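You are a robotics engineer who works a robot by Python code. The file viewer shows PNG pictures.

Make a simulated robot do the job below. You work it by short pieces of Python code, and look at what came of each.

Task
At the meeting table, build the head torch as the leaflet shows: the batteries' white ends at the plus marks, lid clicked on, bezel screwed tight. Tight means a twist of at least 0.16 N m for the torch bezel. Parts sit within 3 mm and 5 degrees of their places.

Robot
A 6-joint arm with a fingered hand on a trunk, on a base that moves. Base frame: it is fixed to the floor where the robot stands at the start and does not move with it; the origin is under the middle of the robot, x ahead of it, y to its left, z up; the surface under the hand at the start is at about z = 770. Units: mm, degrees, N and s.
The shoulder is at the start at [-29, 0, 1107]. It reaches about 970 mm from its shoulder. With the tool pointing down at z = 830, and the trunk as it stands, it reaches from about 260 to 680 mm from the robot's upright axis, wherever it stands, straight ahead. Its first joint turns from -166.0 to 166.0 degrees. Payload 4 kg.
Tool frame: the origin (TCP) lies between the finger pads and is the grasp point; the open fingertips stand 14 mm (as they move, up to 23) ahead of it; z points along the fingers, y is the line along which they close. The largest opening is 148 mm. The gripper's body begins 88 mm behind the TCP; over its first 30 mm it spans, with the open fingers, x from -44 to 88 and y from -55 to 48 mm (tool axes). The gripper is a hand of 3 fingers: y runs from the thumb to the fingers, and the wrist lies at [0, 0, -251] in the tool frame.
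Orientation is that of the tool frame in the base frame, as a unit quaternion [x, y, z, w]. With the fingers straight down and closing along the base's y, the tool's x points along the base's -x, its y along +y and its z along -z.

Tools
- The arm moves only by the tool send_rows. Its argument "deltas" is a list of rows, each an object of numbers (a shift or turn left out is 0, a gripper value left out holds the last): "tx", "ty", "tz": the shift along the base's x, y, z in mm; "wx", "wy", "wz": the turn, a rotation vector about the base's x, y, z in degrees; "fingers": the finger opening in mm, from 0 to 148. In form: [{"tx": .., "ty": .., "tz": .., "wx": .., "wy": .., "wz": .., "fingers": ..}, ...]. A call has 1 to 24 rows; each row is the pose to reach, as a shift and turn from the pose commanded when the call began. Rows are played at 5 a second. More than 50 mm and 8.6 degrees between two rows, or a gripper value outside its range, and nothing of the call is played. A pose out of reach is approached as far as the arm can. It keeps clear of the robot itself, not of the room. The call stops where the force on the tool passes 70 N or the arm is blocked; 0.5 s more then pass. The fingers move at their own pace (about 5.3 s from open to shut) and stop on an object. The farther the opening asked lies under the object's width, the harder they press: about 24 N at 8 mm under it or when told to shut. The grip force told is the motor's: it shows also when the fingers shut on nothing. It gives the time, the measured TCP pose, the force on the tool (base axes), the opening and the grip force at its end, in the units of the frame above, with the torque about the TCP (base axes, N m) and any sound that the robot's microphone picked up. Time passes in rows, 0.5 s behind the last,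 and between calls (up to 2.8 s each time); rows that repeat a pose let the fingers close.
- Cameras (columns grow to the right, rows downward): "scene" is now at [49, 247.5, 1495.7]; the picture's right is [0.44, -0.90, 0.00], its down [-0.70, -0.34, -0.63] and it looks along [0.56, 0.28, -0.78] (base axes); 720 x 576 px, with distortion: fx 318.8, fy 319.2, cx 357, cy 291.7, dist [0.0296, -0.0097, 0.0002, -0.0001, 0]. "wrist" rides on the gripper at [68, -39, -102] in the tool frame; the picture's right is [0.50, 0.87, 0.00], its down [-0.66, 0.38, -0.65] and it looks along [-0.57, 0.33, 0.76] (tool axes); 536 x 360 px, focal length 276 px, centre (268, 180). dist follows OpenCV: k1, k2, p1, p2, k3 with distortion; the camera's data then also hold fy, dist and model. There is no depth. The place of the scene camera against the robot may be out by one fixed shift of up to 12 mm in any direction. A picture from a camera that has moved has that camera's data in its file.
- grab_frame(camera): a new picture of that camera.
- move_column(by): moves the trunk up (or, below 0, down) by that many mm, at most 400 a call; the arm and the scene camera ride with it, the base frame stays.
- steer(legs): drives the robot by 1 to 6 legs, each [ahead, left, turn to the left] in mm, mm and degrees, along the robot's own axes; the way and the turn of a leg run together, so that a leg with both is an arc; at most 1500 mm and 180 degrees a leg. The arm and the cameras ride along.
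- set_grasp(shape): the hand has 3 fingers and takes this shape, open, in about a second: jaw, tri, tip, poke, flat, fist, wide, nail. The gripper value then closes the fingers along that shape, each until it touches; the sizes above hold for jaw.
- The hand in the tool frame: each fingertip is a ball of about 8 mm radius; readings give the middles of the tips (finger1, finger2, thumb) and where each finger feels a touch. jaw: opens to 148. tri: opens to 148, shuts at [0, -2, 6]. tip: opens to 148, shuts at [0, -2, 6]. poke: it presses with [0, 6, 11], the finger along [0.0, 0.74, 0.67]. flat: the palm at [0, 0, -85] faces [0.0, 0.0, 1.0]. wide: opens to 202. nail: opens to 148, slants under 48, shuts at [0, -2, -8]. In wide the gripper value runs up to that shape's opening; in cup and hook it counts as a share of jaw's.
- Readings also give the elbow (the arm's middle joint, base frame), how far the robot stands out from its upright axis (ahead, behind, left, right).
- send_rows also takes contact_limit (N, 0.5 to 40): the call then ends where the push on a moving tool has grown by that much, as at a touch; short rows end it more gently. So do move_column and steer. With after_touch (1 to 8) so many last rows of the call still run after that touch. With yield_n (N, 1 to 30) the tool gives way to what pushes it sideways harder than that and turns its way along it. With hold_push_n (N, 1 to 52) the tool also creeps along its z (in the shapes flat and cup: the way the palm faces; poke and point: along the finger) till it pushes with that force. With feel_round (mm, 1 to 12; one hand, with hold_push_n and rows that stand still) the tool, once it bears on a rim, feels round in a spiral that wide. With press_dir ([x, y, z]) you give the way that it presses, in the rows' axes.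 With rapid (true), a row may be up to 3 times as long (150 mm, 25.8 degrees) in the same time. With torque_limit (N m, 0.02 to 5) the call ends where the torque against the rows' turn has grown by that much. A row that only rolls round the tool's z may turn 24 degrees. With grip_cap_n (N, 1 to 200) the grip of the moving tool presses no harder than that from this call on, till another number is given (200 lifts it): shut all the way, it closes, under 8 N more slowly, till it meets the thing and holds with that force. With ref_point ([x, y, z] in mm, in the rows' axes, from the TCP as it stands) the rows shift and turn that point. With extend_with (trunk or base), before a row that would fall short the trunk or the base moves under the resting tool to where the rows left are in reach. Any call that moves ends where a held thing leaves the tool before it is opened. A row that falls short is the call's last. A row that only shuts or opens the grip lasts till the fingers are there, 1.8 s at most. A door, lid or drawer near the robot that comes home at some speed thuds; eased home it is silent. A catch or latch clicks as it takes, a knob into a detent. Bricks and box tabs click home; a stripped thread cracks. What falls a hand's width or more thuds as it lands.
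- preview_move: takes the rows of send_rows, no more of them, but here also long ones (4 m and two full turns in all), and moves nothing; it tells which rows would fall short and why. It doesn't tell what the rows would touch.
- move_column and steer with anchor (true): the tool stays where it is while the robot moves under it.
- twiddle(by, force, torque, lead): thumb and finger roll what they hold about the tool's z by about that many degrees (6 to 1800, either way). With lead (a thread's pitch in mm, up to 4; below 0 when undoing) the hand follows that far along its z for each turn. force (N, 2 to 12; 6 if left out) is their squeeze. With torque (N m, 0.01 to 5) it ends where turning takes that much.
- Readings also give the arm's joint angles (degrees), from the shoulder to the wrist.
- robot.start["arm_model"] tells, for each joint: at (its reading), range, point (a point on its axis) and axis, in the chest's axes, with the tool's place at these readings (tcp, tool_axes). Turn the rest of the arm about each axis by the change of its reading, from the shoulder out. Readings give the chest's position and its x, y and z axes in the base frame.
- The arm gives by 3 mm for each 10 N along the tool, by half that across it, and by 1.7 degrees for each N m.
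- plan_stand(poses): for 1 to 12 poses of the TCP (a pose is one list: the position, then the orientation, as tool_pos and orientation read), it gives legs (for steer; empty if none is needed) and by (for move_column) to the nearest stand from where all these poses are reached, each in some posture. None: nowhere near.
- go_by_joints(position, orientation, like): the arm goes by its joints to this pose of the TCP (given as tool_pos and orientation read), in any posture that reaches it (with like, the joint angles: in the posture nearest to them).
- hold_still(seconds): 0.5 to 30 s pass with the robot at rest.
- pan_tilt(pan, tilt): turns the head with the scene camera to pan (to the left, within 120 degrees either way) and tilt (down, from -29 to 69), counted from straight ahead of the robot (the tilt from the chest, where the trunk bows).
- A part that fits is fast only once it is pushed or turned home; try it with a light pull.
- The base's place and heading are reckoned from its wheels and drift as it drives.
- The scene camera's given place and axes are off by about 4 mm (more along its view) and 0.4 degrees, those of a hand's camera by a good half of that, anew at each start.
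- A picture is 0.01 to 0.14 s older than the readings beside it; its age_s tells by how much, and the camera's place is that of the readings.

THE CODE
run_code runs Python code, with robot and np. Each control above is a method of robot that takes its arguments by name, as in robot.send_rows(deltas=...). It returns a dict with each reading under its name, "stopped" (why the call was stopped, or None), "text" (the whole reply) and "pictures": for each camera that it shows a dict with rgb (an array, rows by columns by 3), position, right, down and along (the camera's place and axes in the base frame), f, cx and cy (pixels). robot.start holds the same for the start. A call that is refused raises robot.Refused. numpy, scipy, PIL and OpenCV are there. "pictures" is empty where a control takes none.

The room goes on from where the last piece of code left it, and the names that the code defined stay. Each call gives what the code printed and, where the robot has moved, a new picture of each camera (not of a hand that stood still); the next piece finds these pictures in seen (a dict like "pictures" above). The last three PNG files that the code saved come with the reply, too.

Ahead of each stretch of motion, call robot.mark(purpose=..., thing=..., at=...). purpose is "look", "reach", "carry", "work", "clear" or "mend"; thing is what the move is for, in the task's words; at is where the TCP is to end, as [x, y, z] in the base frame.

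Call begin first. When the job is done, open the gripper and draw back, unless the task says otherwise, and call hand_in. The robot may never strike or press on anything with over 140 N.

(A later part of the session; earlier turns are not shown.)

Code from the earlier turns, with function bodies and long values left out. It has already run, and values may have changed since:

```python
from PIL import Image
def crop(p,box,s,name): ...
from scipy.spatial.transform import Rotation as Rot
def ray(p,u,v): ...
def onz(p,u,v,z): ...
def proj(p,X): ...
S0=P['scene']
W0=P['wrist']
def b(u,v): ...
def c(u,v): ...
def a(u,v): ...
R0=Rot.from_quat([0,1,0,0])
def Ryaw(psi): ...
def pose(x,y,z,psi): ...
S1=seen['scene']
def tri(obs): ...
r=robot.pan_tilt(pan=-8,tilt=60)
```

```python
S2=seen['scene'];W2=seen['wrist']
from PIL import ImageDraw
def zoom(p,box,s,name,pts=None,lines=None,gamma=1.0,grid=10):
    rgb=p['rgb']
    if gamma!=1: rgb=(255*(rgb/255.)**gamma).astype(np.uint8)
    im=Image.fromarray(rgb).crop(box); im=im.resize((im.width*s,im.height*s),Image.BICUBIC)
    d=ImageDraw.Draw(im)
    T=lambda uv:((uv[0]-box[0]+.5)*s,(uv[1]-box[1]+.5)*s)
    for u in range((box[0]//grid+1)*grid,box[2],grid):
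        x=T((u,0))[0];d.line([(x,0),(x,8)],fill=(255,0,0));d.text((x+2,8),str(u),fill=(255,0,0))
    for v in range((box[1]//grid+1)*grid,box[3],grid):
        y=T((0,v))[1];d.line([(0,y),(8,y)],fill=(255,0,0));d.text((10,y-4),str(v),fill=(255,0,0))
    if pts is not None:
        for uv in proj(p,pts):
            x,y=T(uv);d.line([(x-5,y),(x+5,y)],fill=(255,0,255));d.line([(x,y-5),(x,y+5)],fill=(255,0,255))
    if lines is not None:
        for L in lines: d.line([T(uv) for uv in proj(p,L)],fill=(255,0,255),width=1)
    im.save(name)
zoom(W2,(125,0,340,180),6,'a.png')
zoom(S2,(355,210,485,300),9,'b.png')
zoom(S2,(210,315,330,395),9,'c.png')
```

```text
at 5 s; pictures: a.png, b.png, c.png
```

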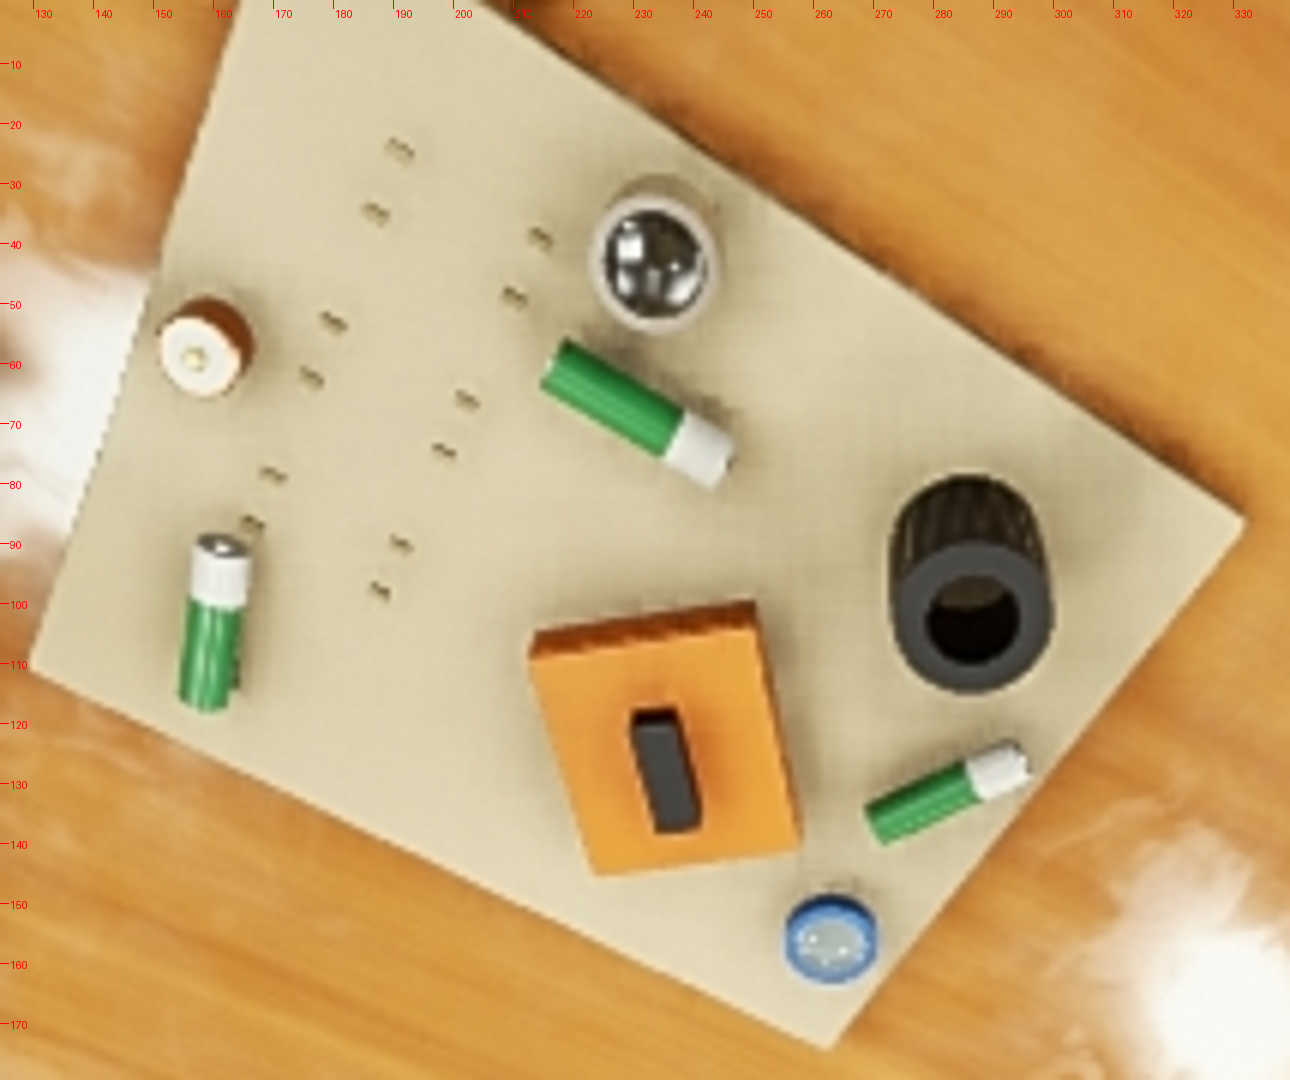

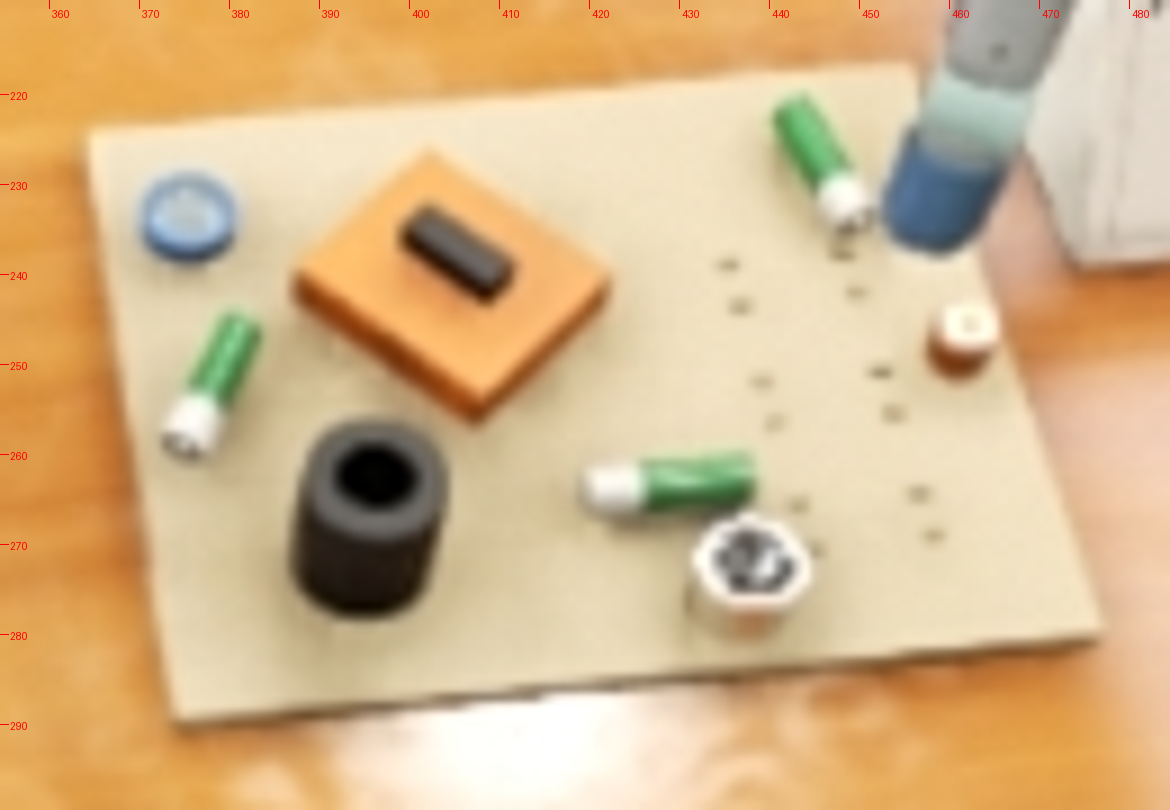

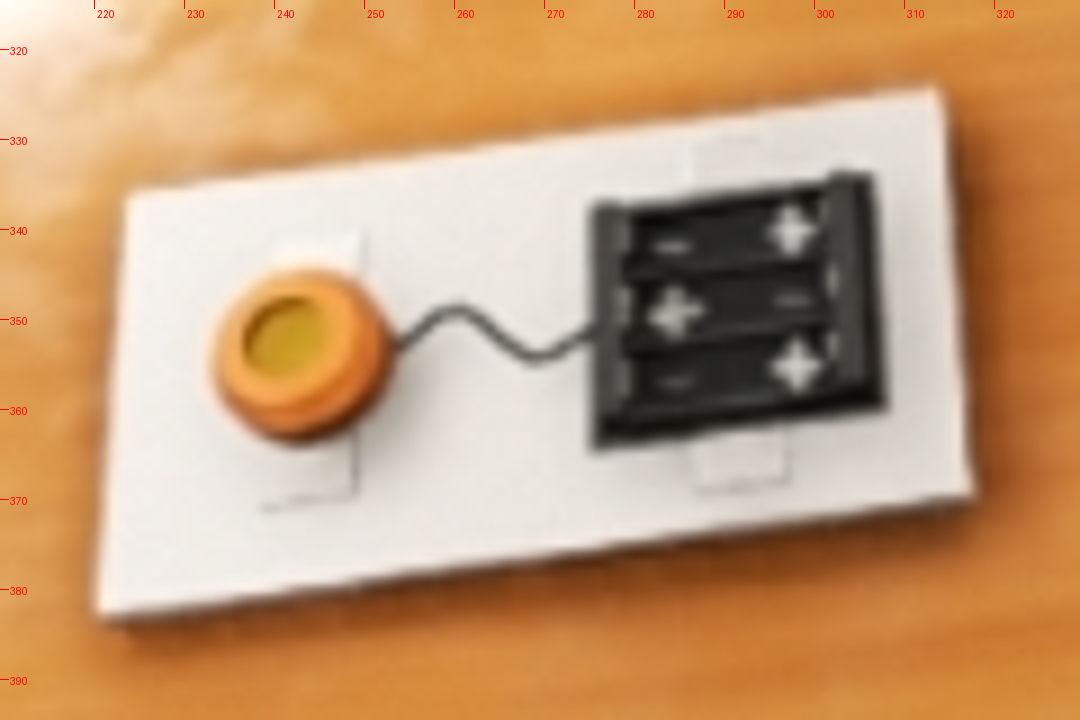

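```python
def Z(box,s): return lambda x,y:(box[0]+x/s-.5,box[1]+y/s-.5)
w=Z((125,0),6);s_=Z((355,210),9);t_=Z((210,315),9)
w0=lambda x,y:(460-x/4-.5,345-y/4-.5)
for n,A,B,C in [('trayFL',(828,1050),(88,132),(175,464)),('trayNL',(1247,518),(175,718),None),('trayFR',(28,668),(912,62),None),('lid1',(528,658),(612,277),(303,598)),('lid2',(757,625),(475,402),(175,628)),('lid3',(803,848),(292,275),(160,548)),('lid4',(595,877),(430,148),(277,512)),
 ('bezel',(972,618),(377,476),None),('refl',(655,265),(752,560),(196,757)),('led',(198,357),(968,326),(447,680)),('lens',(830,942),(188,213),(155,505)),('handle',(665,778),(457,248),(220,550))]:
    print(n,tri([(W2,w(*A)),(S2,s_(*B))]), tri([(W2,w(*A)),(W0,w0(*C))]) if C else '')
for n,A,B in [('b1',(1025,757),(873,826)),('b2',(727,467),(553,363)),('b3',(222,546),(203,700))]:
    p1=onz(W2,*w(*A),780);p2=onz(W2,*w(*B),780);d=p1-p2
    print(n,p1,p2,(p1+p2)/2,np.linalg.norm(d),np.degrees(np.arctan2(d[1],d[0])))
for n,A,B in [('c1',(128,193),(275,95)),('c2',(938,87),(908,210)),('c3',(973,495),(775,555)),('c4',(97,615),(85,418)),('p1',(790,231),(732,286)),('p2',(675,311),(612,323)),('p3',(796,365),(686,399)),('head',(287,338),(310,240))]:
    print(n,tri([(S2,t_(*A)),(S0,c(*B))]))
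```

```text
trayFL (array([608.64, 504.88, 798.29]), [array([-0.2,  1. ]), array([0.2, 0.7])]) (array([623.88, 519.46, 770.37]), [array([-0.1,  0.2]), array([ 0.1, -0.2])])
trayNL (array([405.32, 456.69, 794.45]), [array([-0. ,  0.5]), array([0.2, 0.2])]) 
trayFR (array([648.6 , 256.6 , 821.83]), [array([0. , 0.7]), array([0.2, 0.3])]) 
lid1 (array([555.06, 345.01, 820.65]), [array([0. , 0.3]), array([0.1, 0.1])]) (array([572.9 , 352.11, 783.84]), [array([ 0.1, -0.2]), array([-0.1,  0.1])])
lid2 (array([508.84, 381.78, 815.17]), [array([0. , 0.4]), array([0.1, 0.2])]) (array([520.  , 389.34, 787.91]), [array([-0.5,  0.5]), array([ 0.3, -0.5])])
lid3 (array([549.93, 437.76, 813.15]), [array([-0. ,  0.3]), array([0.1, 0.2])]) (array([561.52, 449.21, 785.11]), [array([ 0.5, -0.5]), array([-0.3,  0.5])])
lid4 (array([595.75, 400.33, 821.24]), [array([-0.1,  0.9]), array([0.2, 0.5])]) (array([612.73, 410.12, 789.3 ]), [array([ 0.3, -0.3]), array([-0.2,  0.3])])
bezel (array([461.28, 409.39, 840.44]), [array([-0. ,  0.5]), array([0.1, 0.2])]) 
refl (array([459.14, 305.58, 824.14]), [array([-0.1, -0.6]), array([-0.2, -0.2])]) (array([467.38, 309.23, 794.36]), [array([ 0.1, -0.1]), array([-0.,  0.])])
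led (array([544.59, 245.98, 828.46]), [array([-0.2, -0.7]), array([-0.2, -0.2])]) (array([565.52, 244.61, 786.88]), [array([ 0. , -0.1]), array([-0.1,  0. ])])
lens (array([572.26, 470.17, 807.77]), [array([-0.2,  1.2]), array([0.3, 0.7])]) (array([582.77, 480.  , 785.17]), [array([-0.2,  0.2]), array([ 0.1, -0.2])])
handle (array([553.65, 390.88, 827.62]), [array([-0. ,  0.7]), array([0.2, 0.3])]) (array([565.83, 398.32, 802.48]), [array([-0.1,  0.1]), array([ 0.1, -0.1])])
b1 [495.96 475.61 780.  ] [544.52 461.07 780.  ] [520.24 468.34 780.  ] 50.696810028991955 163.33733728772165
b2 [495.13 355.99 780.  ] [506.87 307.66 780.  ] [501.   331.82 780.  ] 49.72855613169289 103.66102317473488
b3 [607.93 274.62 780.  ] [652.26 295.25 780.  ] [630.09 284.94 780.  ] 48.89830216504976 -155.04534176225465
c1 (array([243.77, 794.09, 779.92]), [array([-0. , -0.1]), array([-0.1,  0.1])])
c2 (array([300.22, 591.35, 777.6 ]), [array([-0. ,  0.1]), array([ 0. , -0.1])])
c3 (array([193.68, 561.24, 778.23]), [array([-0. , -0.2]), array([-0.1,  0.2])])
c4 (array([138.05, 764.19, 781.41]), [array([-0. , -0.2]), array([-0.1,  0.2])])
p1 (array([252.63, 619.54, 786.28]), [array([-0. , -0.1]), array([-0. ,  0.1])])
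p2 (array([227.12, 643.  , 788.24]), [array([-0.,  0.]), array([-0.,  0.])])
p3 (array([218.85, 610.83, 783.26]), [array([-0., -0.]), array([-0. ,  0.1])])
head (array([204.65, 731.9 , 802.4 ]), [array([-0. , -0.3]), array([-0.1,  0.3])])
at 5 s; pictures: none, as the robot has not moved
```

```python
last=r
def show(r,full=False):
    R=Rot.from_quat(r['orientation'])*R0.inv()
    print('pos',r['tool_pos'],'ypr',R.as_euler('ZYX',degrees=True),'F',r['ft_force'],'T',r['ft_torque'],'w',r['grip_width'],'gf',r['grip_force'],'stop',r['stopped'])
    std=('t:','tool_pos','orientation','ft_force','ft_torque','grip_width','grip_force','shape','elbow','trunk travel','stands out','chest','head pan','robot x')
    for l in r['text'].split('\n'):
        if full or not l.startswith(std): print('   ',l)
def cur_yaw():
    y=(Rot.from_quat(last['orientation'])*R0.inv()).as_euler('ZYX',degrees=True)[0]
    j=last['joint angles'];est=last['robot x, y, heading'][2]-j[0]-j[6]-90
    return y+360*round((est-y)/360)
def send(rows,**kw):
    global last
    last=robot.send_rows(deltas=rows,**kw);show(last);return last
def mkrows(way,psi=None,fingers=None,vmax=42,wmax=8.2,n=None,rot_span=(0,1),f_from=0,level=True,hold=0,blend=30):
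    p0=np.array(last['tool_pos']);pts=[p0]+[np.array(w,float) for w in way]
    # round the corners
    dense=[pts[0]]
    for i in range(1,len(pts)-1):
        a_,b_,c_=pts[i-1:i+2];la=np.linalg.norm(b_-a_);lc=np.linalg.norm(c_-b_)
        A=b_+(a_-b_)*min(blend/la,.5);C=b_+(c_-b_)*min(blend/lc,.5)
        for t in np.linspace(0,1,9): dense.append((1-t)**2*A+2*t*(1-t)*b_+t*t*C)
    dense.append(pts[-1]);dense=np.array(dense)
    s=np.r_[0,np.cumsum(np.linalg.norm(np.diff(dense,axis=0),axis=1))];L=s[-1]
    y0=cur_yaw();dpsi=0 if psi is None else psi-y0
    def prof(n):
        v=np.array([min(1,(i+.7)/2.7,(n-i-.3)/2.7) for i in range(n)]);return np.cumsum(v)/v.sum()
    def rprof(n):
        i0=int(round(rot_span[0]*n));i1=max(i0+1,int(round(rot_span[1]*n)))
        m=i1-i0;v=np.array([min(1,(i+1)/2,(m-i)/2) for i in range(m)])
        return np.r_[np.zeros(i0),np.cumsum(v)/v.sum(),np.ones(n-i1)]
    if n is None:
        n=1
        while np.diff(np.r_[0,prof(n)]).max()*L>vmax or np.diff(np.r_[0,rprof(n)]).max()*abs(dpsi)>wmax: n+=1
    Rc=Rot.from_quat(last['orientation'])
    tilt=(Ryaw(y0)*Rc.inv()).as_rotvec() if level else np.zeros(3)
    rows=[]
    for i,(u,q) in enumerate(zip(prof(n),rprof(n))):
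        p=np.array([np.interp(u*L,s,dense[:,k]) for k in range(3)])-p0
        wv=np.degrees((Rot.from_euler('z',dpsi*q,degrees=True)*Rot.from_rotvec(tilt*q)).as_rotvec())
        row=dict(tx=p[0],ty=p[1],tz=p[2],wx=wv[0],wy=wv[1],wz=wv[2])
        if fingers is not None and i>=f_from*n: row['fingers']=fingers
        rows.append({k:round(float(v),3) for k,v in row.items()})
    return rows+[dict(rows[-1]) for _ in range(hold)]
def go(way,psi=None,fingers=None,opts={},**kw):
    rows=mkrows(way,psi,fingers,**kw);print(len(rows),'rows');return send(rows,**opts)
def U(a): return np.array([np.cos(np.radians(a)),np.sin(np.radians(a)),0])
rows=mkrows([[521.6,473.1,900],[521.6,473.1,845]],-16.7,46,vmax=30,hold=1)
print(robot.preview_move(deltas=rows)['text'])
robot.mark(purpose='reach',thing='first battery',at=[521.6,473.1,787])
send(rows)
```

```text
every row is in reach
fingertips at the last pose, as now bent (base frame): [[465.0, 532.0, 840.0], [601.0, 491.0, 840.0], [498.0, 394.0, 839.0]]
pos [522.2, 472.6, 844.0] ypr [-16.91   0.02   0.11] F [1.1, 0.1, 0.3] T [0.0, -0.02, 0.01] w 46.7 gf 0.0 stop None
    fingertips: [[26.2, 15.2, 6.5], [-27.1, 14.9, 6.0], [0.0, -31.4, 7.0]]
    joint angles: [-8.5, 42.9, 0.0, 83.1, -1.7, 45.4, -48.2]
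    joints allow a turn about the tool's z of: [220.0, -120.0]
at 8 s; pictures: scene, wrist
```

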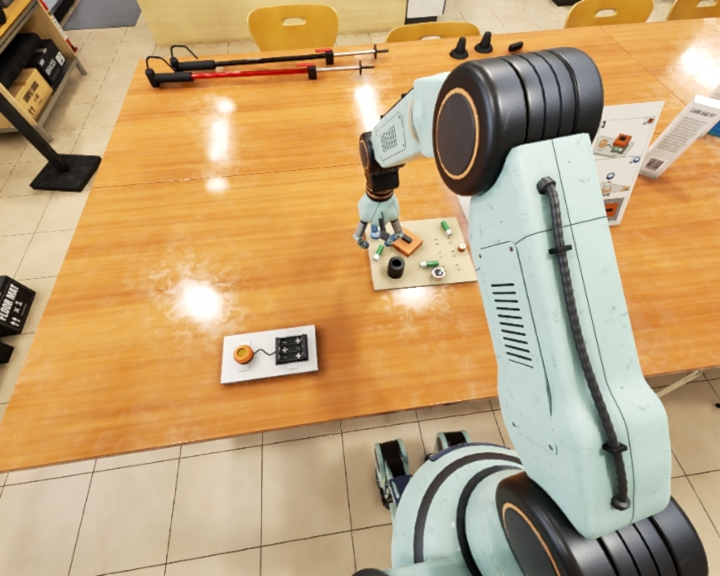

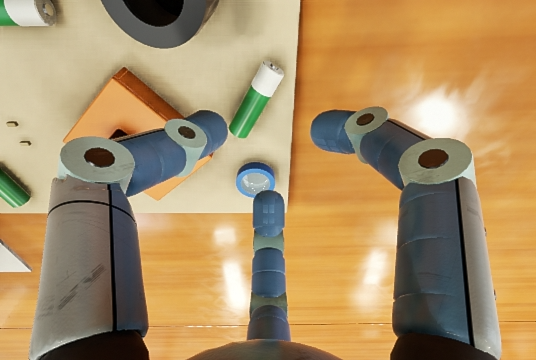

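```python
W3=seen['wrist'];S3=seen['scene'];r3=last
def toolcam(p,r):
    R=Rot.from_quat(r['orientation']).as_matrix();q=dict(p)
    q['position']=R.T@(p['position']-np.array(r['tool_pos']))
    for k in('right','down','along'): q[k]=R.T@p[k]
    return q
T3=toolcam(W3,r3);print({k:v for k,v in T3.items() if k!='rgb'})
def onplane(p,uv,n,dd):
    d=ray(p,*uv);o=p['position'];n=np.array(n,float);return o+d*(dd-o@n)/(d@n)
for uv,x in [((186,131),9),((98,157),11),((207,129),0)]: print(onplane(T3,uv,[1,0,0],x))
print(proj(T3,r3['fingertips']))
zoom(W3,(90,0,350,210),5,'a.png',grid=20)
zoom(S3,(335,185,485,300),8,'b.png')
```

```text
{'position': array([  68.92,  -37.57, -102.25]), 'right': array([ 0.5 ,  0.87, -0.  ]), 'down': array([-0.65,  0.38, -0.66]), 'along': array([-0.57,  0.33,  0.76]), 'f': 276.2, 'cx': 268.0, 'cy': 180.0, 'age_s': 0.02}
[  9.   -37.12 -15.19]
[ 11.   -54.19 -45.11]
[  0.   -29.21   6.17]
[[322.1  127.79]
 [263.08 201.01]
 [202.7  125.92]]
at 8 s; pictures: a.png, b.png
```

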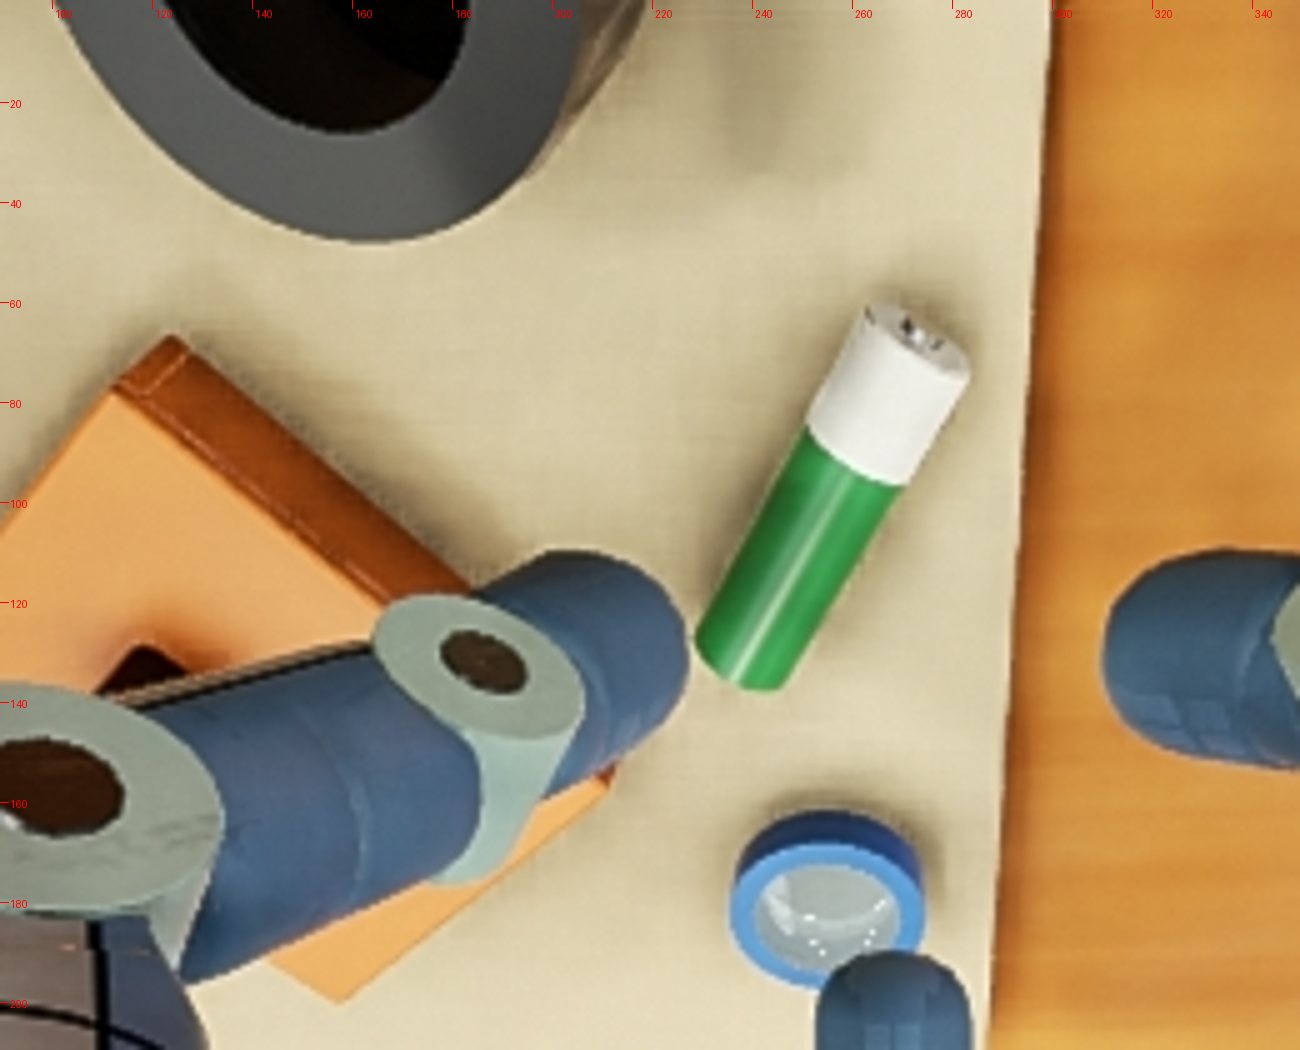

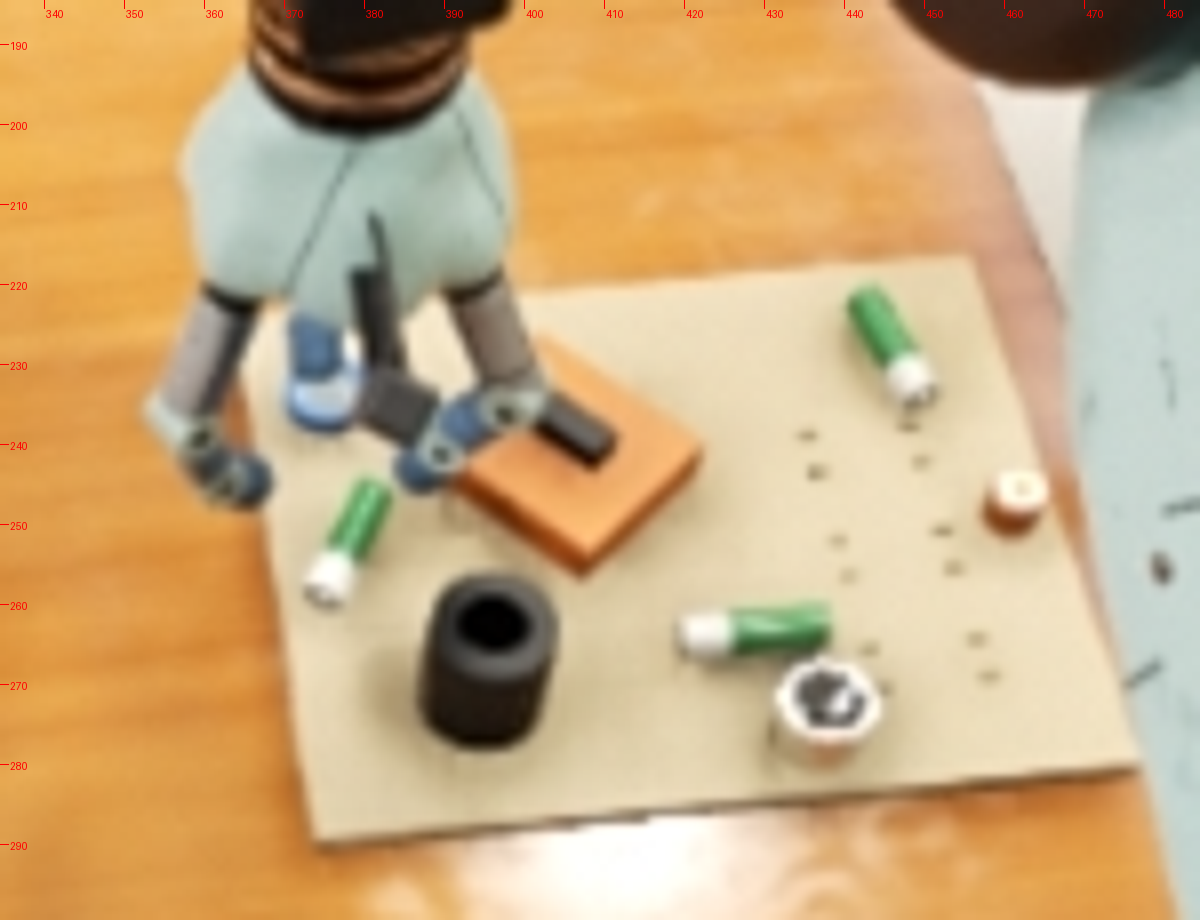

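```python
np.set_printoptions(precision=4)
r2=r
for p,rr in [(W0,robot.start),(W2,r2),(W3,r3),(r3['pictures'].get('wrist',W3),r3),(robot.grab_frame(camera='wrist')['pictures']['wrist'],r3)]:
    T=toolcam(p,rr);print(p['position'],T['position'],T['right'],T['down'],T['along'])
print(r3['text'])
print(S2['position'],S3['position'])
am=robot.start['arm_model']
def fk(r):
    q=np.array(r['joint angles'])-am['at'];P_=np.array(am['tcp'],float);R=np.eye(3)
    for i in range(6,-1,-1):
        ax=np.array(am['axis'][i],float)
        if not ax.any(): continue
        Ri=Rot.from_rotvec(np.radians(q[i])*ax/np.linalg.norm(ax)).as_matrix();o=np.array(am['point'][i]);P_=o+Ri@(P_-o)
    return np.array(r['chest position'])+np.array(r['chest axes']).T@P_
for rr in (robot.start,r2,r3): print(fk(rr),rr['tool_pos'])
np.set_printoptions(precision=2)
zoom(W3,(170,95,370,235),7,'a.png',pts=np.array(r3['tool_pos'])+Rot.from_quat(r3['orientation']).apply(r3['fingertips']))
zoom(W2,(0,30,536,300),3,'b.png',pts=np.array(r2['tool_pos'])+Rot.from_quat(r2['orientation']).apply(r2['fingertips']),grid=20)
```

```text
[ 339.1  -70.2 1212.9] [  69.3979  -39.6    -101.139 ] [ 0.4997  0.8662 -0.0007] [-0.6567  0.3784 -0.6524] [-0.5648  0.3263  0.7579]
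[ 356.2  265.3 1212.8] [  69.2312  -38.7168 -101.205 ] [ 0.5012  0.8654 -0.0013] [-0.6535  0.3774 -0.656 ] [-0.5672  0.3296  0.7547]
[445.3 456.5 946.2] [  68.9231  -37.5677 -102.2543] [ 0.501   0.8655 -0.0003] [-0.6538  0.3782 -0.6553] [-0.5671  0.3286  0.7553]
[445.3 456.5 946.2] [  68.9231  -37.5677 -102.2543] [ 0.501   0.8655 -0.0003] [-0.6538  0.3782 -0.6553] [-0.5671  0.3286  0.7553]
[445.3 456.5 946.2] [  68.9231  -37.5677 -102.2543] [ 0.501   0.8655 -0.0003] [-0.6538  0.3782 -0.6553] [-0.5671  0.3286  0.7553]
t: 8.5
tool_pos: [522.2, 472.6, 844.0]
orientation: [0.147, 0.989, 0.001, 0.0]
ft_force: [1.1, 0.1, 0.3]
ft_torque: [0.0, -0.02, 0.01]
grip_width: 46.7
grip_force: 0.0
shape: jaw
fingertips: [[26.2, 15.2, 6.5], [-27.1, 14.9, 6.0], [0.0, -31.4, 7.0]]
joint angles: [-8.5, 42.9, 0.0, 83.1, -1.7, 45.4, -48.2]
elbow: [273.3, 357.3, 1312.7]
joints allow a turn about the tool's z of: [220.0, -120.0]
trunk travel left (down, up): [-258.0, 59.0]
robot x, y, heading: [11.0, 243.5, 15.3]
stands out: [624.0, 289.0, 343.0, 260.0]
chest position: [-46.0, 227.7, 1111.7]
chest axes: [[0.9539, 0.2611, -0.1482], [-0.264, 0.9645, 0.0001], [0.143, 0.0391, 0.9889]]
head pan, tilt: [-8.0, 60.1]
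[   1.7  447.7 1483.1] [   1.8  447.6 1483.1]
[ 408.1747  -32.4432 1112.0148] [408.7, -30.6, 1111.9]
[ 412.8388  320.2722 1112.7148] [412.8, 320.7, 1111.5]
[522.8782 473.2711 846.0321] [522.2, 472.6, 844.0]
at 8 s; pictures: a.png, b.png
```

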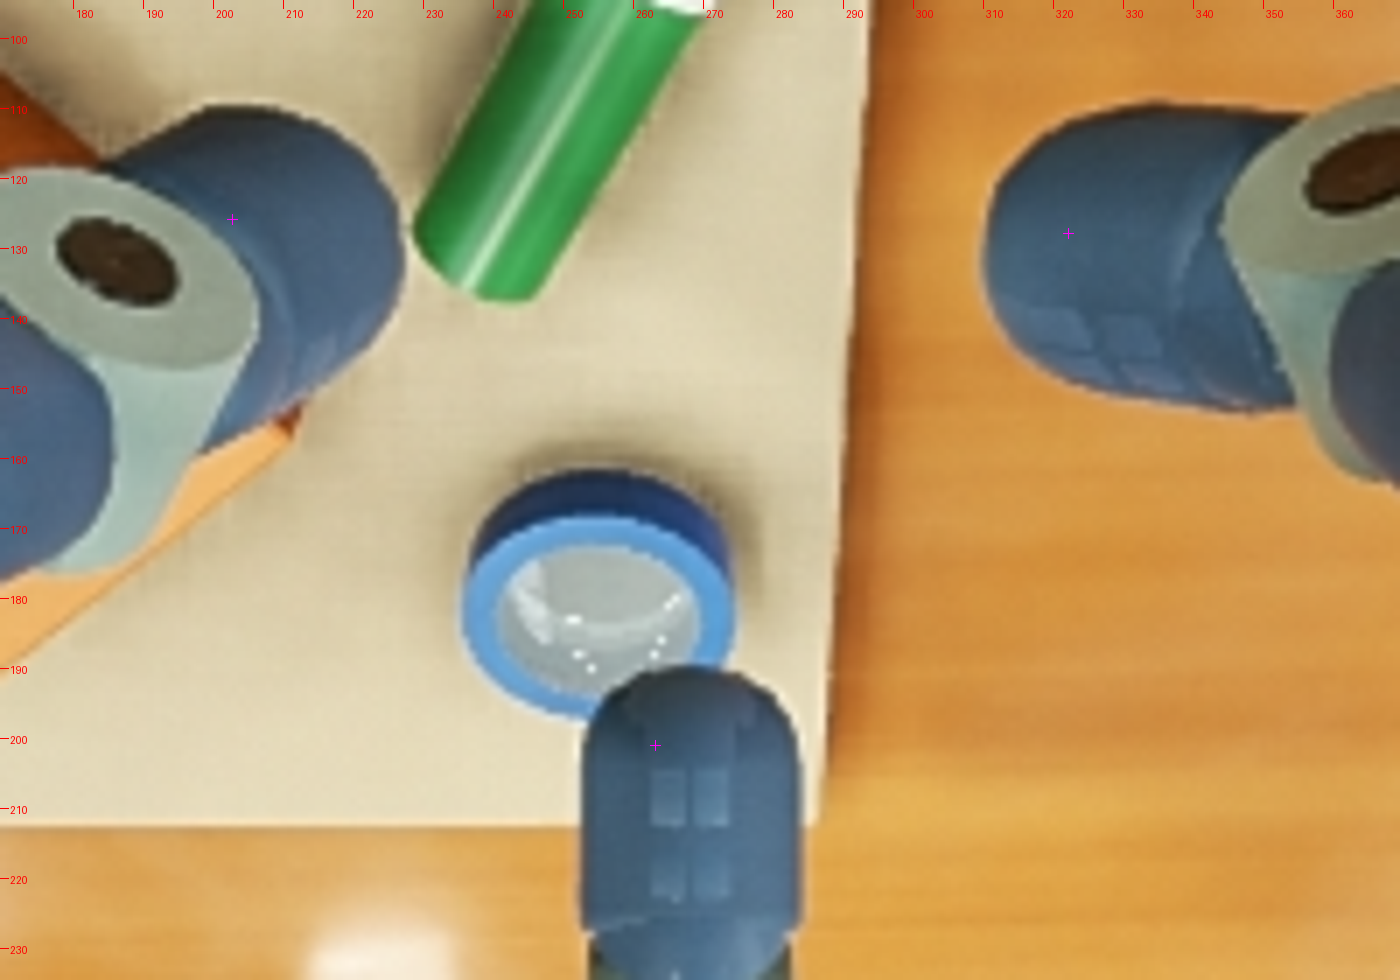

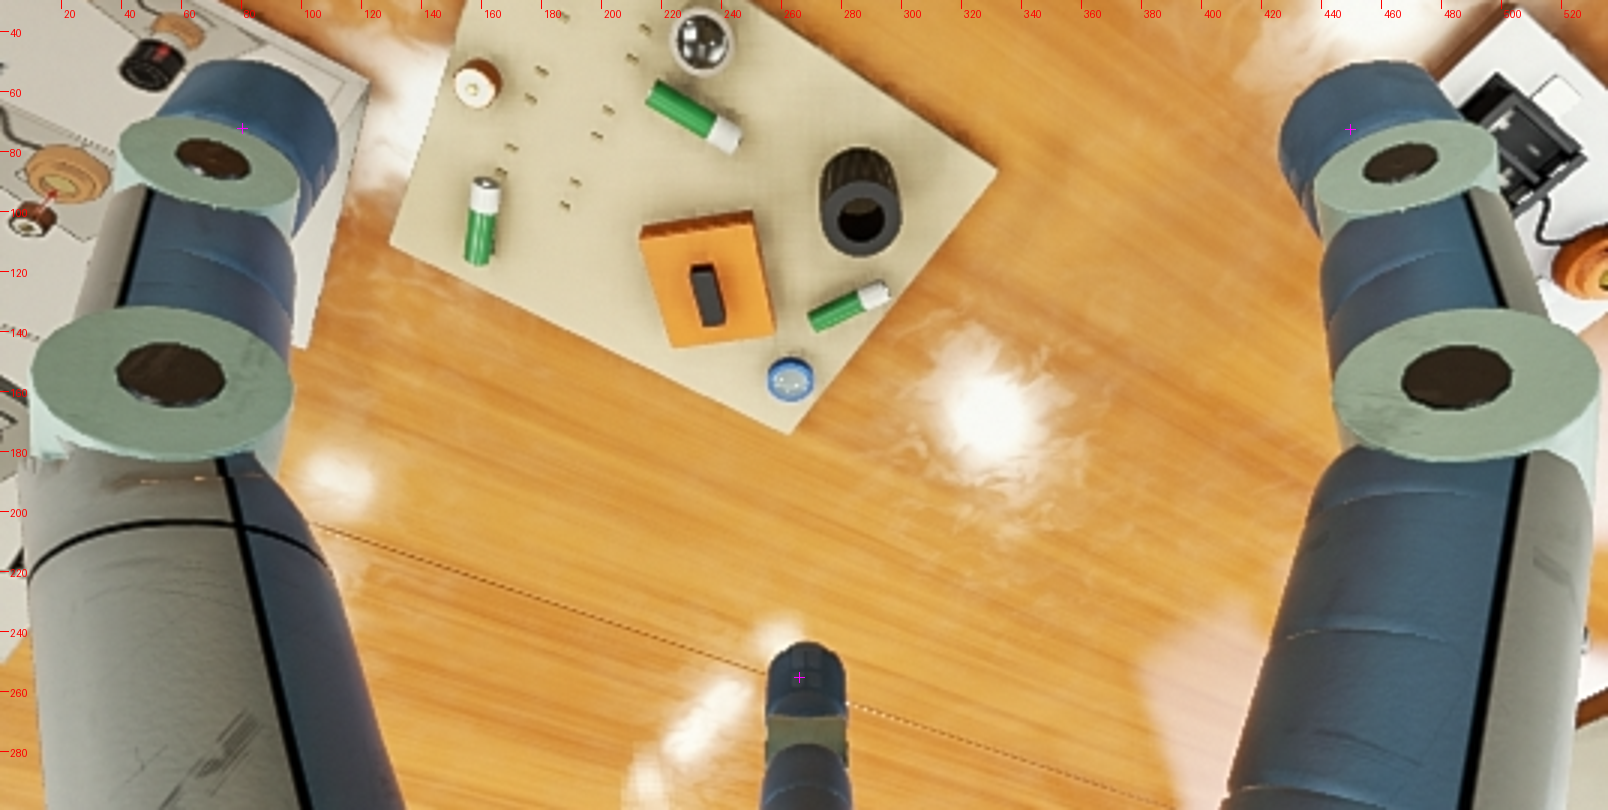

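```python
from scipy.optimize import least_squares
za=Z((170,95),7);zb=Z((0,30),3)
def tips(R,z=6.3): return np.array([[R*.866,R*.5,z],[-R*.866,R*.5,z],[0,-R,z]])
tp3=tips(31.1);tp2=tips(81.8,6.1)
sil=[(tp3[2],za(*q)) for q in [(300,116),(355,148),(392,200),(405,255),(395,310)]]+[(tp3[0],za(*q)) for q in [(1090,115),(1035,148),(995,200),(982,255),(992,310)]]+[(tp3[1],za(*q)) for q in [(586,740),(612,695),(692,664),(770,692),(799,745)]]
sil+=[(tp2[2],zb(*q)) for q in [(235,60),(290,74),(190,72)]]+[(tp2[0],zb(*q)) for q in [(1380,61),(1325,75),(1425,72)]]+[(tp2[1],zb(*q)) for q in [(807,642),(770,668),(843,668)]]
Rc_nom=np.array([[0.5,0.866,0],[-0.6547,0.378,-0.6546],[-0.5666,0.3272,0.7562]]).T
Rc_nom=Rot.from_matrix(Rc_nom).as_matrix();pc_nom=np.array([68,-39.26,-102])
def mk(x):
    R=Rc_nom@Rot.from_rotvec(np.radians(x[3:6])).as_matrix()
    return dict(position=pc_nom+x[:3],right=R[:,0],down=R[:,1],along=R[:,2],f=276.2,cx=267.5,cy=179.5)
def res(x):
    p=mk(x);o=[]
    for c_,uv in sil:
        d=ray(p,*uv);v=c_-p['position'];o.append((np.linalg.norm(v-d*(v@d))-x[6])/.3)
    return np.r_[o,x[:3]/2,x[3:6]/.25,(x[6]-8)/.5]
so=least_squares(res,[0,0,0,0,0,0,8]);print(so.x,so.fun);print(mk(so.x))
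```

```text
[ 0.67 -0.89  1.16  0.02 -0.03 -0.02  8.56] [ 0.78  0.12 -0.35 -0.24 -0.04  0.92 -0.14 -0.21 -0.13  0.02  0.42 -0.13 -1.49 -0.08  0.24 -0.7   0.33  0.4  -1.    0.3   0.16  0.28  0.4   0.82
  0.33 -0.45  0.58  0.08 -0.1  -0.08  1.11]
{'position': array([  68.67,  -40.15, -100.84]), 'right': array([0.5 , 0.87, 0.  ]), 'down': array([-0.65,  0.38, -0.65]), 'along': array([-0.57,  0.33,  0.76]), 'f': 276.2, 'cx': 267.5, 'cy': 179.5}
at 8 s; pictures: none, as the robot has not moved
```

```python
MT=mk(so.x);pc_true=MT['position'];Rc_true=np.stack([MT['right'],MT['down'],MT['along']],1)
pairs=[(W0,robot.start),(W2,r2),(W3,r3)]
def Rm(p): return Rot.from_matrix(np.stack([p['right'],p['down'],p['along']],1)).as_matrix()
def upd():
    global pc_rep,Rc_rep
    Ts=[toolcam(p,r) for p,r in pairs];pc_rep=np.mean([T['position'] for T in Ts],0);Rc_rep=Rot.from_matrix([Rm(T) for T in Ts]).mean().as_matrix()
upd()
def cam(p):
    Rt=Rm(p)@Rc_rep.T;tcp=p['position']-Rt@pc_rep;R=Rt@Rc_true
    return dict(rgb=p['rgb'],position=tcp+Rt@pc_true,right=R[:,0],down=R[:,1],along=R[:,2],f=276.2,cx=267.5,cy=179.5,tcp=tcp,Rt=Rt)
C2=cam(W2);C3=cam(W3);print(C3['tcp'])
z3=Z((90,0),5)
for n,A,B in [('trayFL',w(828,1050),za(818,825)),('lid2',w(757,625),z3(110,388)),('lid2bot',w(753,601),z3(172,334)),('lid3',w(803,848),z3(610,785)),('lid4',w(595,877),z3(340,1003)),('lens',w(830,942),za(598,616))]:
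    print(n,tri([(C2,A),(C3,B)]))
def fitcirc(obs,x0,fix={}):
    # obs: (cam,[uv]) on a level circle; x = cx,cy,z,r
    def res(x):
        o=[]
        for p,uvs in obs:
            for uv in uvs:
                X=onz(p,*uv,x[2]);o.append((np.linalg.norm(X[:2]-x[:2])-x[3])*p['f']/np.linalg.norm(X-p['position']))
        return np.r_[o,[(x[k]-v)*100 for k,v in fix.items()]]
    s=least_squares(res,x0);return s.x,np.sqrt(np.mean(s.fun**2))
print('bezel top',fitcirc([(C3,[z3(*q) for q in [(58,5),(120,115),(220,200),(370,243),(480,213),(560,125),(586,10)]]),(C2,[w(*q) for q in [(972,541),(893,615),(972,694),(1053,618),(918,562),(1030,672)]])],[467,419,815,19]))
print('lens top',fitcirc([(C3,[za(*q) for q in [(461,612),(598,515),(736,612),(580,718),(500,543),(700,545),(497,688)]]),(C2,[w(*q) for q in [(784,942),(878,942),(830,984)]])],[583,480,780,13]))
def cyl(c_,ang,L=49.5,r=7.1):
    u=U(ang);v=U(ang+90);t=np.linspace(0,2*np.pi,40)[:,None]
    return [np.array(c_)+s*u+r*(np.cos(t)*v+np.sin(t)*np.array([0,0,1])) for s in(-L/2,0,L/2)]
for z in (778,780,782):
    e=[onz(C3,*z3(*q),z) for q in [(864,308),(970,378),(696,632),(785,686)]]
    A=(e[0]+e[1])/2;B=(e[2]+e[3])/2;d=A-B
    print(z,(A+B)/2,np.linalg.norm(d),np.linalg.norm(e[0]-e[1]),np.degrees(np.arctan2(d[1],d[0])))
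```

```text
[522.87 473.55 844.81]
trayFL (array([617.87, 512.27, 781.07]), [array([-0., -0.]), array([0., 0.])])
lid2 (array([517.56, 385.9 , 796.9 ]), [array([-0.4,  0.6]), array([-0.2, -2.3])])
lid2bot (array([519.17, 385.37, 778.69]), [array([-0.1,  0.1]), array([-0. , -0.4])])
lid3 (array([558.38, 443.32, 797.72]), [array([-0.1,  0.3]), array([-0.2, -0.8])])
lid4 (array([610.7 , 407.09, 796.11]), [array([-0. ,  0.1]), array([-0.1, -0.3])])
lens (array([580.75, 476.69, 790.56]), [array([-0. ,  0.3]), array([-0.3, -0.7])])
bezel top (array([468.71, 415.75, 821.17,  20.7 ]), np.float64(0.504996072710491))
lens top (array([580.61, 477.08, 792.32,  14.7 ]), np.float64(0.2337038077383657))
778 [524.57 464.54 778.  ] 49.47517560297362 15.11943974013217 163.99062528859673
780 [523.62 464.43 780.  ] 48.88445921066861 14.938918887237495 163.99062528859673
782 [522.68 464.31 782.  ] 48.29374281836371 14.758398034342802 163.99062528859676
at 8 s; pictures: none, as the robot has not moved
```

```python
print(last['pictures'].keys())
hist=[]
def send(rows,**kw):
    global last,C
    last=robot.send_rows(deltas=rows,**kw);after();return last
def after():
    global C
    show(last)
    p=last['pictures'].get('wrist') or robot.grab_frame(camera='wrist')['pictures']['wrist']
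    pairs.append((p,dict(last)));C=cam(p);hist.append((p,dict(last)))
    last['tool_pos_raw']=last['tool_pos'];last['tool_pos']=list(C['tcp']);print('    camTCP',C['tcp'],(Rot.from_matrix(C['Rt'])*R0.inv()).as_euler('ZYX',degrees=True),'#',len(hist)-1)
last=dict(last);last['tool_pos']=list(C3['tcp'])
go([[523.6,469,812]],-16,vmax=18)
C4=cam(robot.grab_frame(camera='wrist')['pictures']['wrist']);print(C4['tcp'])
zoom(C4,(90,0,350,250),5,'a.png',grid=20)
```

```text
dict_keys([])
2 rows
pos [521.6, 468.6, 812.6] ypr [-15.86   0.     0.  ] F [0.3, -0.7, -0.8] T [0.0, 0.0, 0.02] w 46.7 gf 0.0 stop None
    fingertips: [[26.2, 15.2, 6.5], [-27.1, 14.9, 6.0], [0.0, -31.4, 7.0]]
    joint angles: [-8.0, 45.9, 0.0, 83.3, -1.6, 42.3, -49.7]
    joints allow a turn about the tool's z of: [220.0, -120.0]
    camTCP [523.39 467.53 811.37] [-15.92   0.08   0.01] # 0
[523.39 467.53 811.37]
at 9 s; pictures: scene, wrist, a.png
```

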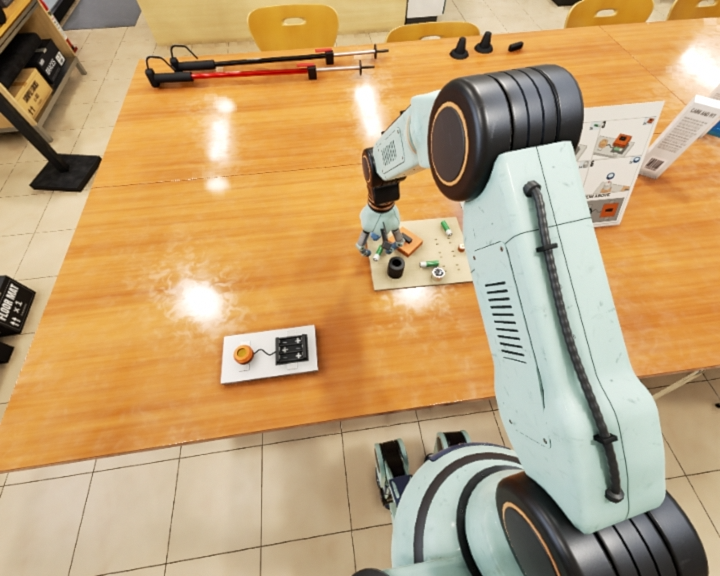

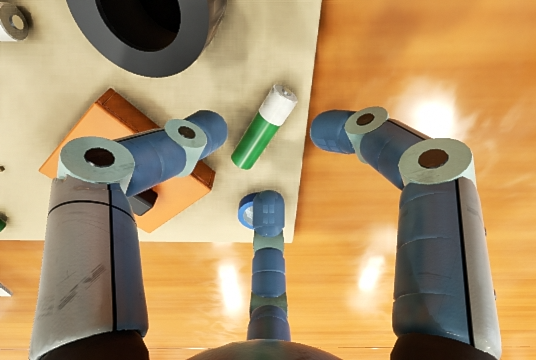

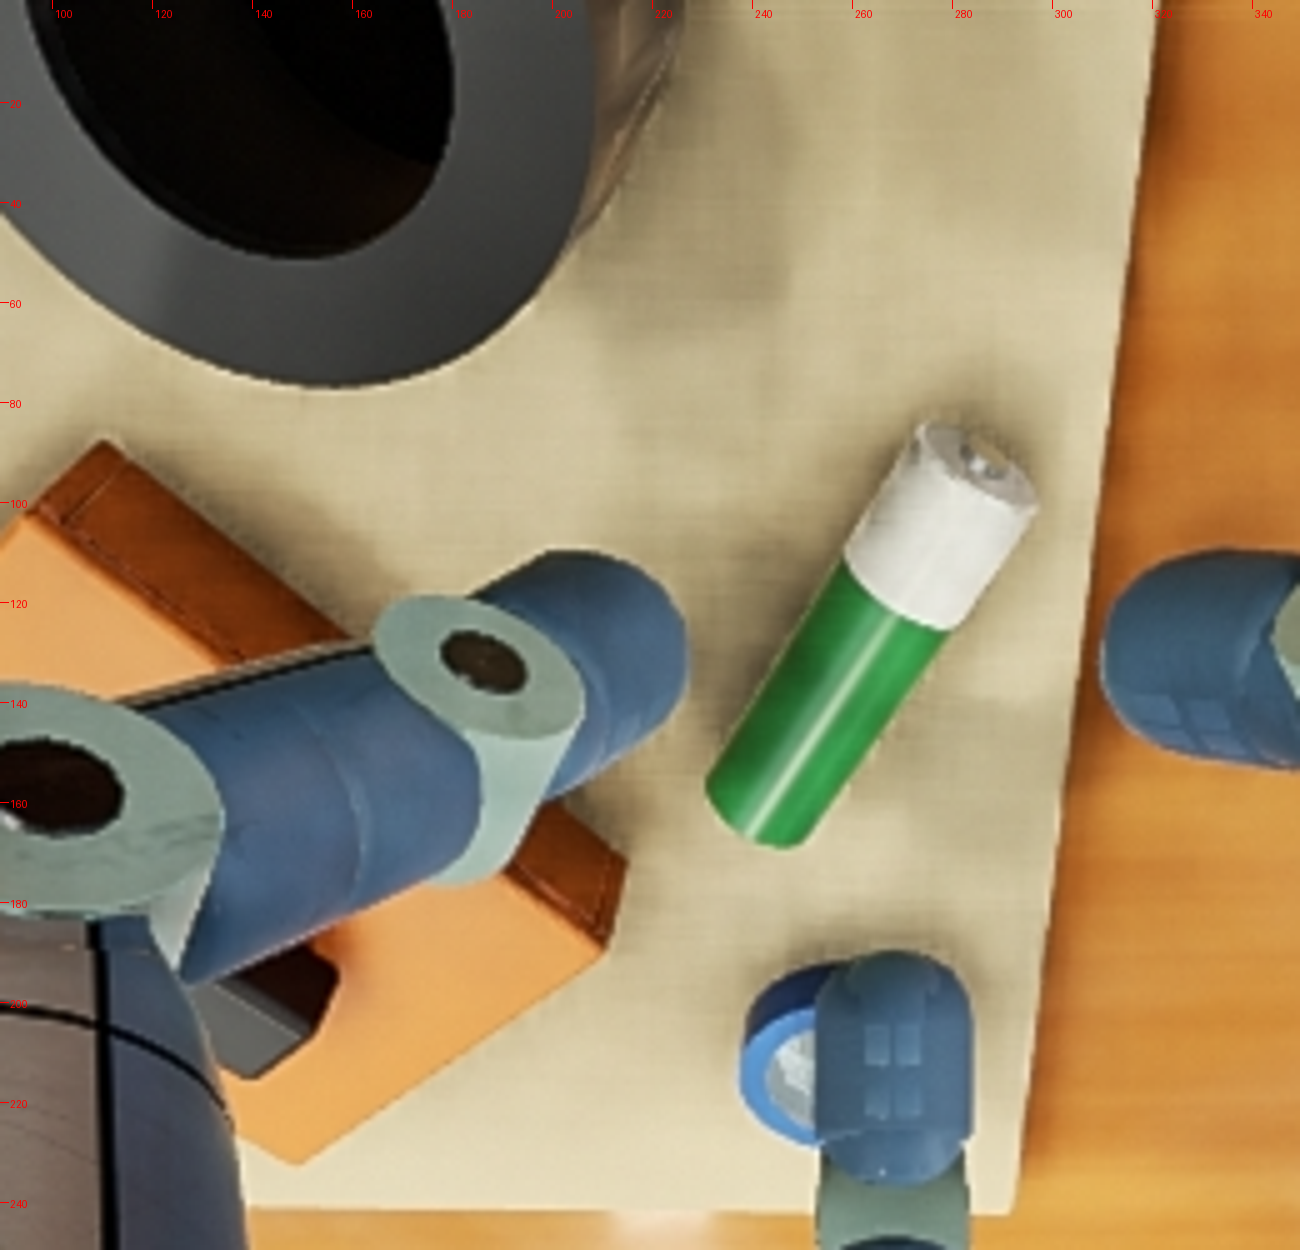

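```python
for n,A,B,D in [('trayFL',z3(1013,1215),za(818,825),w(828,1050)),('lid2',z3(22,513),z3(110,388),w(757,625)),('lid2bot',z3(104,439),z3(172,334),w(753,601)),('lid3',z3(606,952),z3(610,785),w(803,848)),('lid4',z3(299,1165),z3(340,1003),w(595,877)),('nub',z3(981,462),z3(918,333),w(1025,757))]:
    print(n,tri([(C4,A),(C3,B)]),tri([(C4,A),(C3,B),(C2,D)]))
print('bezel top',fitcirc([(C3,[z3(*q) for q in [(58,5),(120,115),(220,200),(370,243),(480,213),(560,125),(586,10)]]),(C4,[z3(*q) for q in [(3,218),(100,310),(220,372),(335,389),(480,342),(565,243),(596,100)]])],[467,419,815,19]))
for z in (778,782,786):
  for CC,qs in [(C3,[(864,308),(970,378),(696,632),(785,686)]),(C4,[(918,425),(1038,510),(706,785),(805,845)])]:
    e=[onz(CC,*z3(*q),z) for q in qs]
    A=(e[0]+e[1])/2;B=(e[2]+e[3])/2;d=A-B
    print(z,(A+B)/2,np.linalg.norm(d),np.linalg.norm(e[0]-e[1]),np.degrees(np.arctan2(d[1],d[0])))
print(fk(last),fk(r3))
```

```text
trayFL (array([634.43, 517.41, 765.5 ]), [array([ 0.4, -0.1]), array([-0.4,  0.1])]) (array([618.95, 512.39, 779.03]), [array([1.4, 1.5]), array([-0.3, -0.9]), array([-0.3, -0.3])])
lid2 (array([522.53, 382.16, 789.27]), [array([0.4, 0.2]), array([-0.3, -0.2])]) (array([517.66, 385.95, 796.83]), [array([-0.3, -0.3]), array([-0. , -2.1]), array([-0.4,  0.7])])
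lid2bot (array([522.41, 382.39, 771.86]), [array([0.3, 0.1]), array([-0.2, -0.1])]) (array([519.08, 385.35, 778.53]), [array([0. , 0.6]), array([ 0. , -0.7]), array([-0.,  0.])])
lid3 (array([565.11, 442.53, 790.  ]), [array([ 0.7, -0. ]), array([-0.6,  0. ])]) (array([558.13, 443.  , 797.81]), [array([0.8, 0.8]), array([-0.7, -1.2]), array([-0.1,  0.2])])
lid4 (array([622.81, 403.6 , 785.49]), [array([0.3, 0. ]), array([-0.2, -0. ])]) (array([610.91, 406.94, 795.17]), [array([0.3, 1.4]), array([ 0.1, -1. ]), array([-0.1, -0.1])])
nub (array([499.91, 470.89, 777.77]), [array([ 0.5, -0.3]), array([-0.5,  0.3])]) (array([494.45, 469.11, 791.32]), [array([ 1.8, -0.2]), array([-0.9, -1.8]), array([-0.5,  0.4])])
bezel top (array([470.24, 413.99, 816.41,  21.05]), np.float64(0.7056031968528741))
778 [524.57 464.54 778.  ] 49.47517560297362 15.11943974013217 163.99062528859673
778 [525.19 463.73 778.  ] 50.82491482083955 15.38133326468821 164.18707454721695
782 [522.68 464.31 782.  ] 48.29374281836371 14.758398034342802 163.99062528859676
782 [522.85 463.25 782.  ] 49.311265766381375 14.923252013898693 164.1870745472168
786 [520.79 464.08 786.  ] 47.11231003375358 14.397356328553396 163.99062528859673
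786 [520.5  462.78 786.  ] 47.79761671192313 14.465170763109155 164.18707454721695
[522.11 468.49 814.16] [522.88 473.27 846.03]
at 9 s; pictures: none, as the robot has not moved
```

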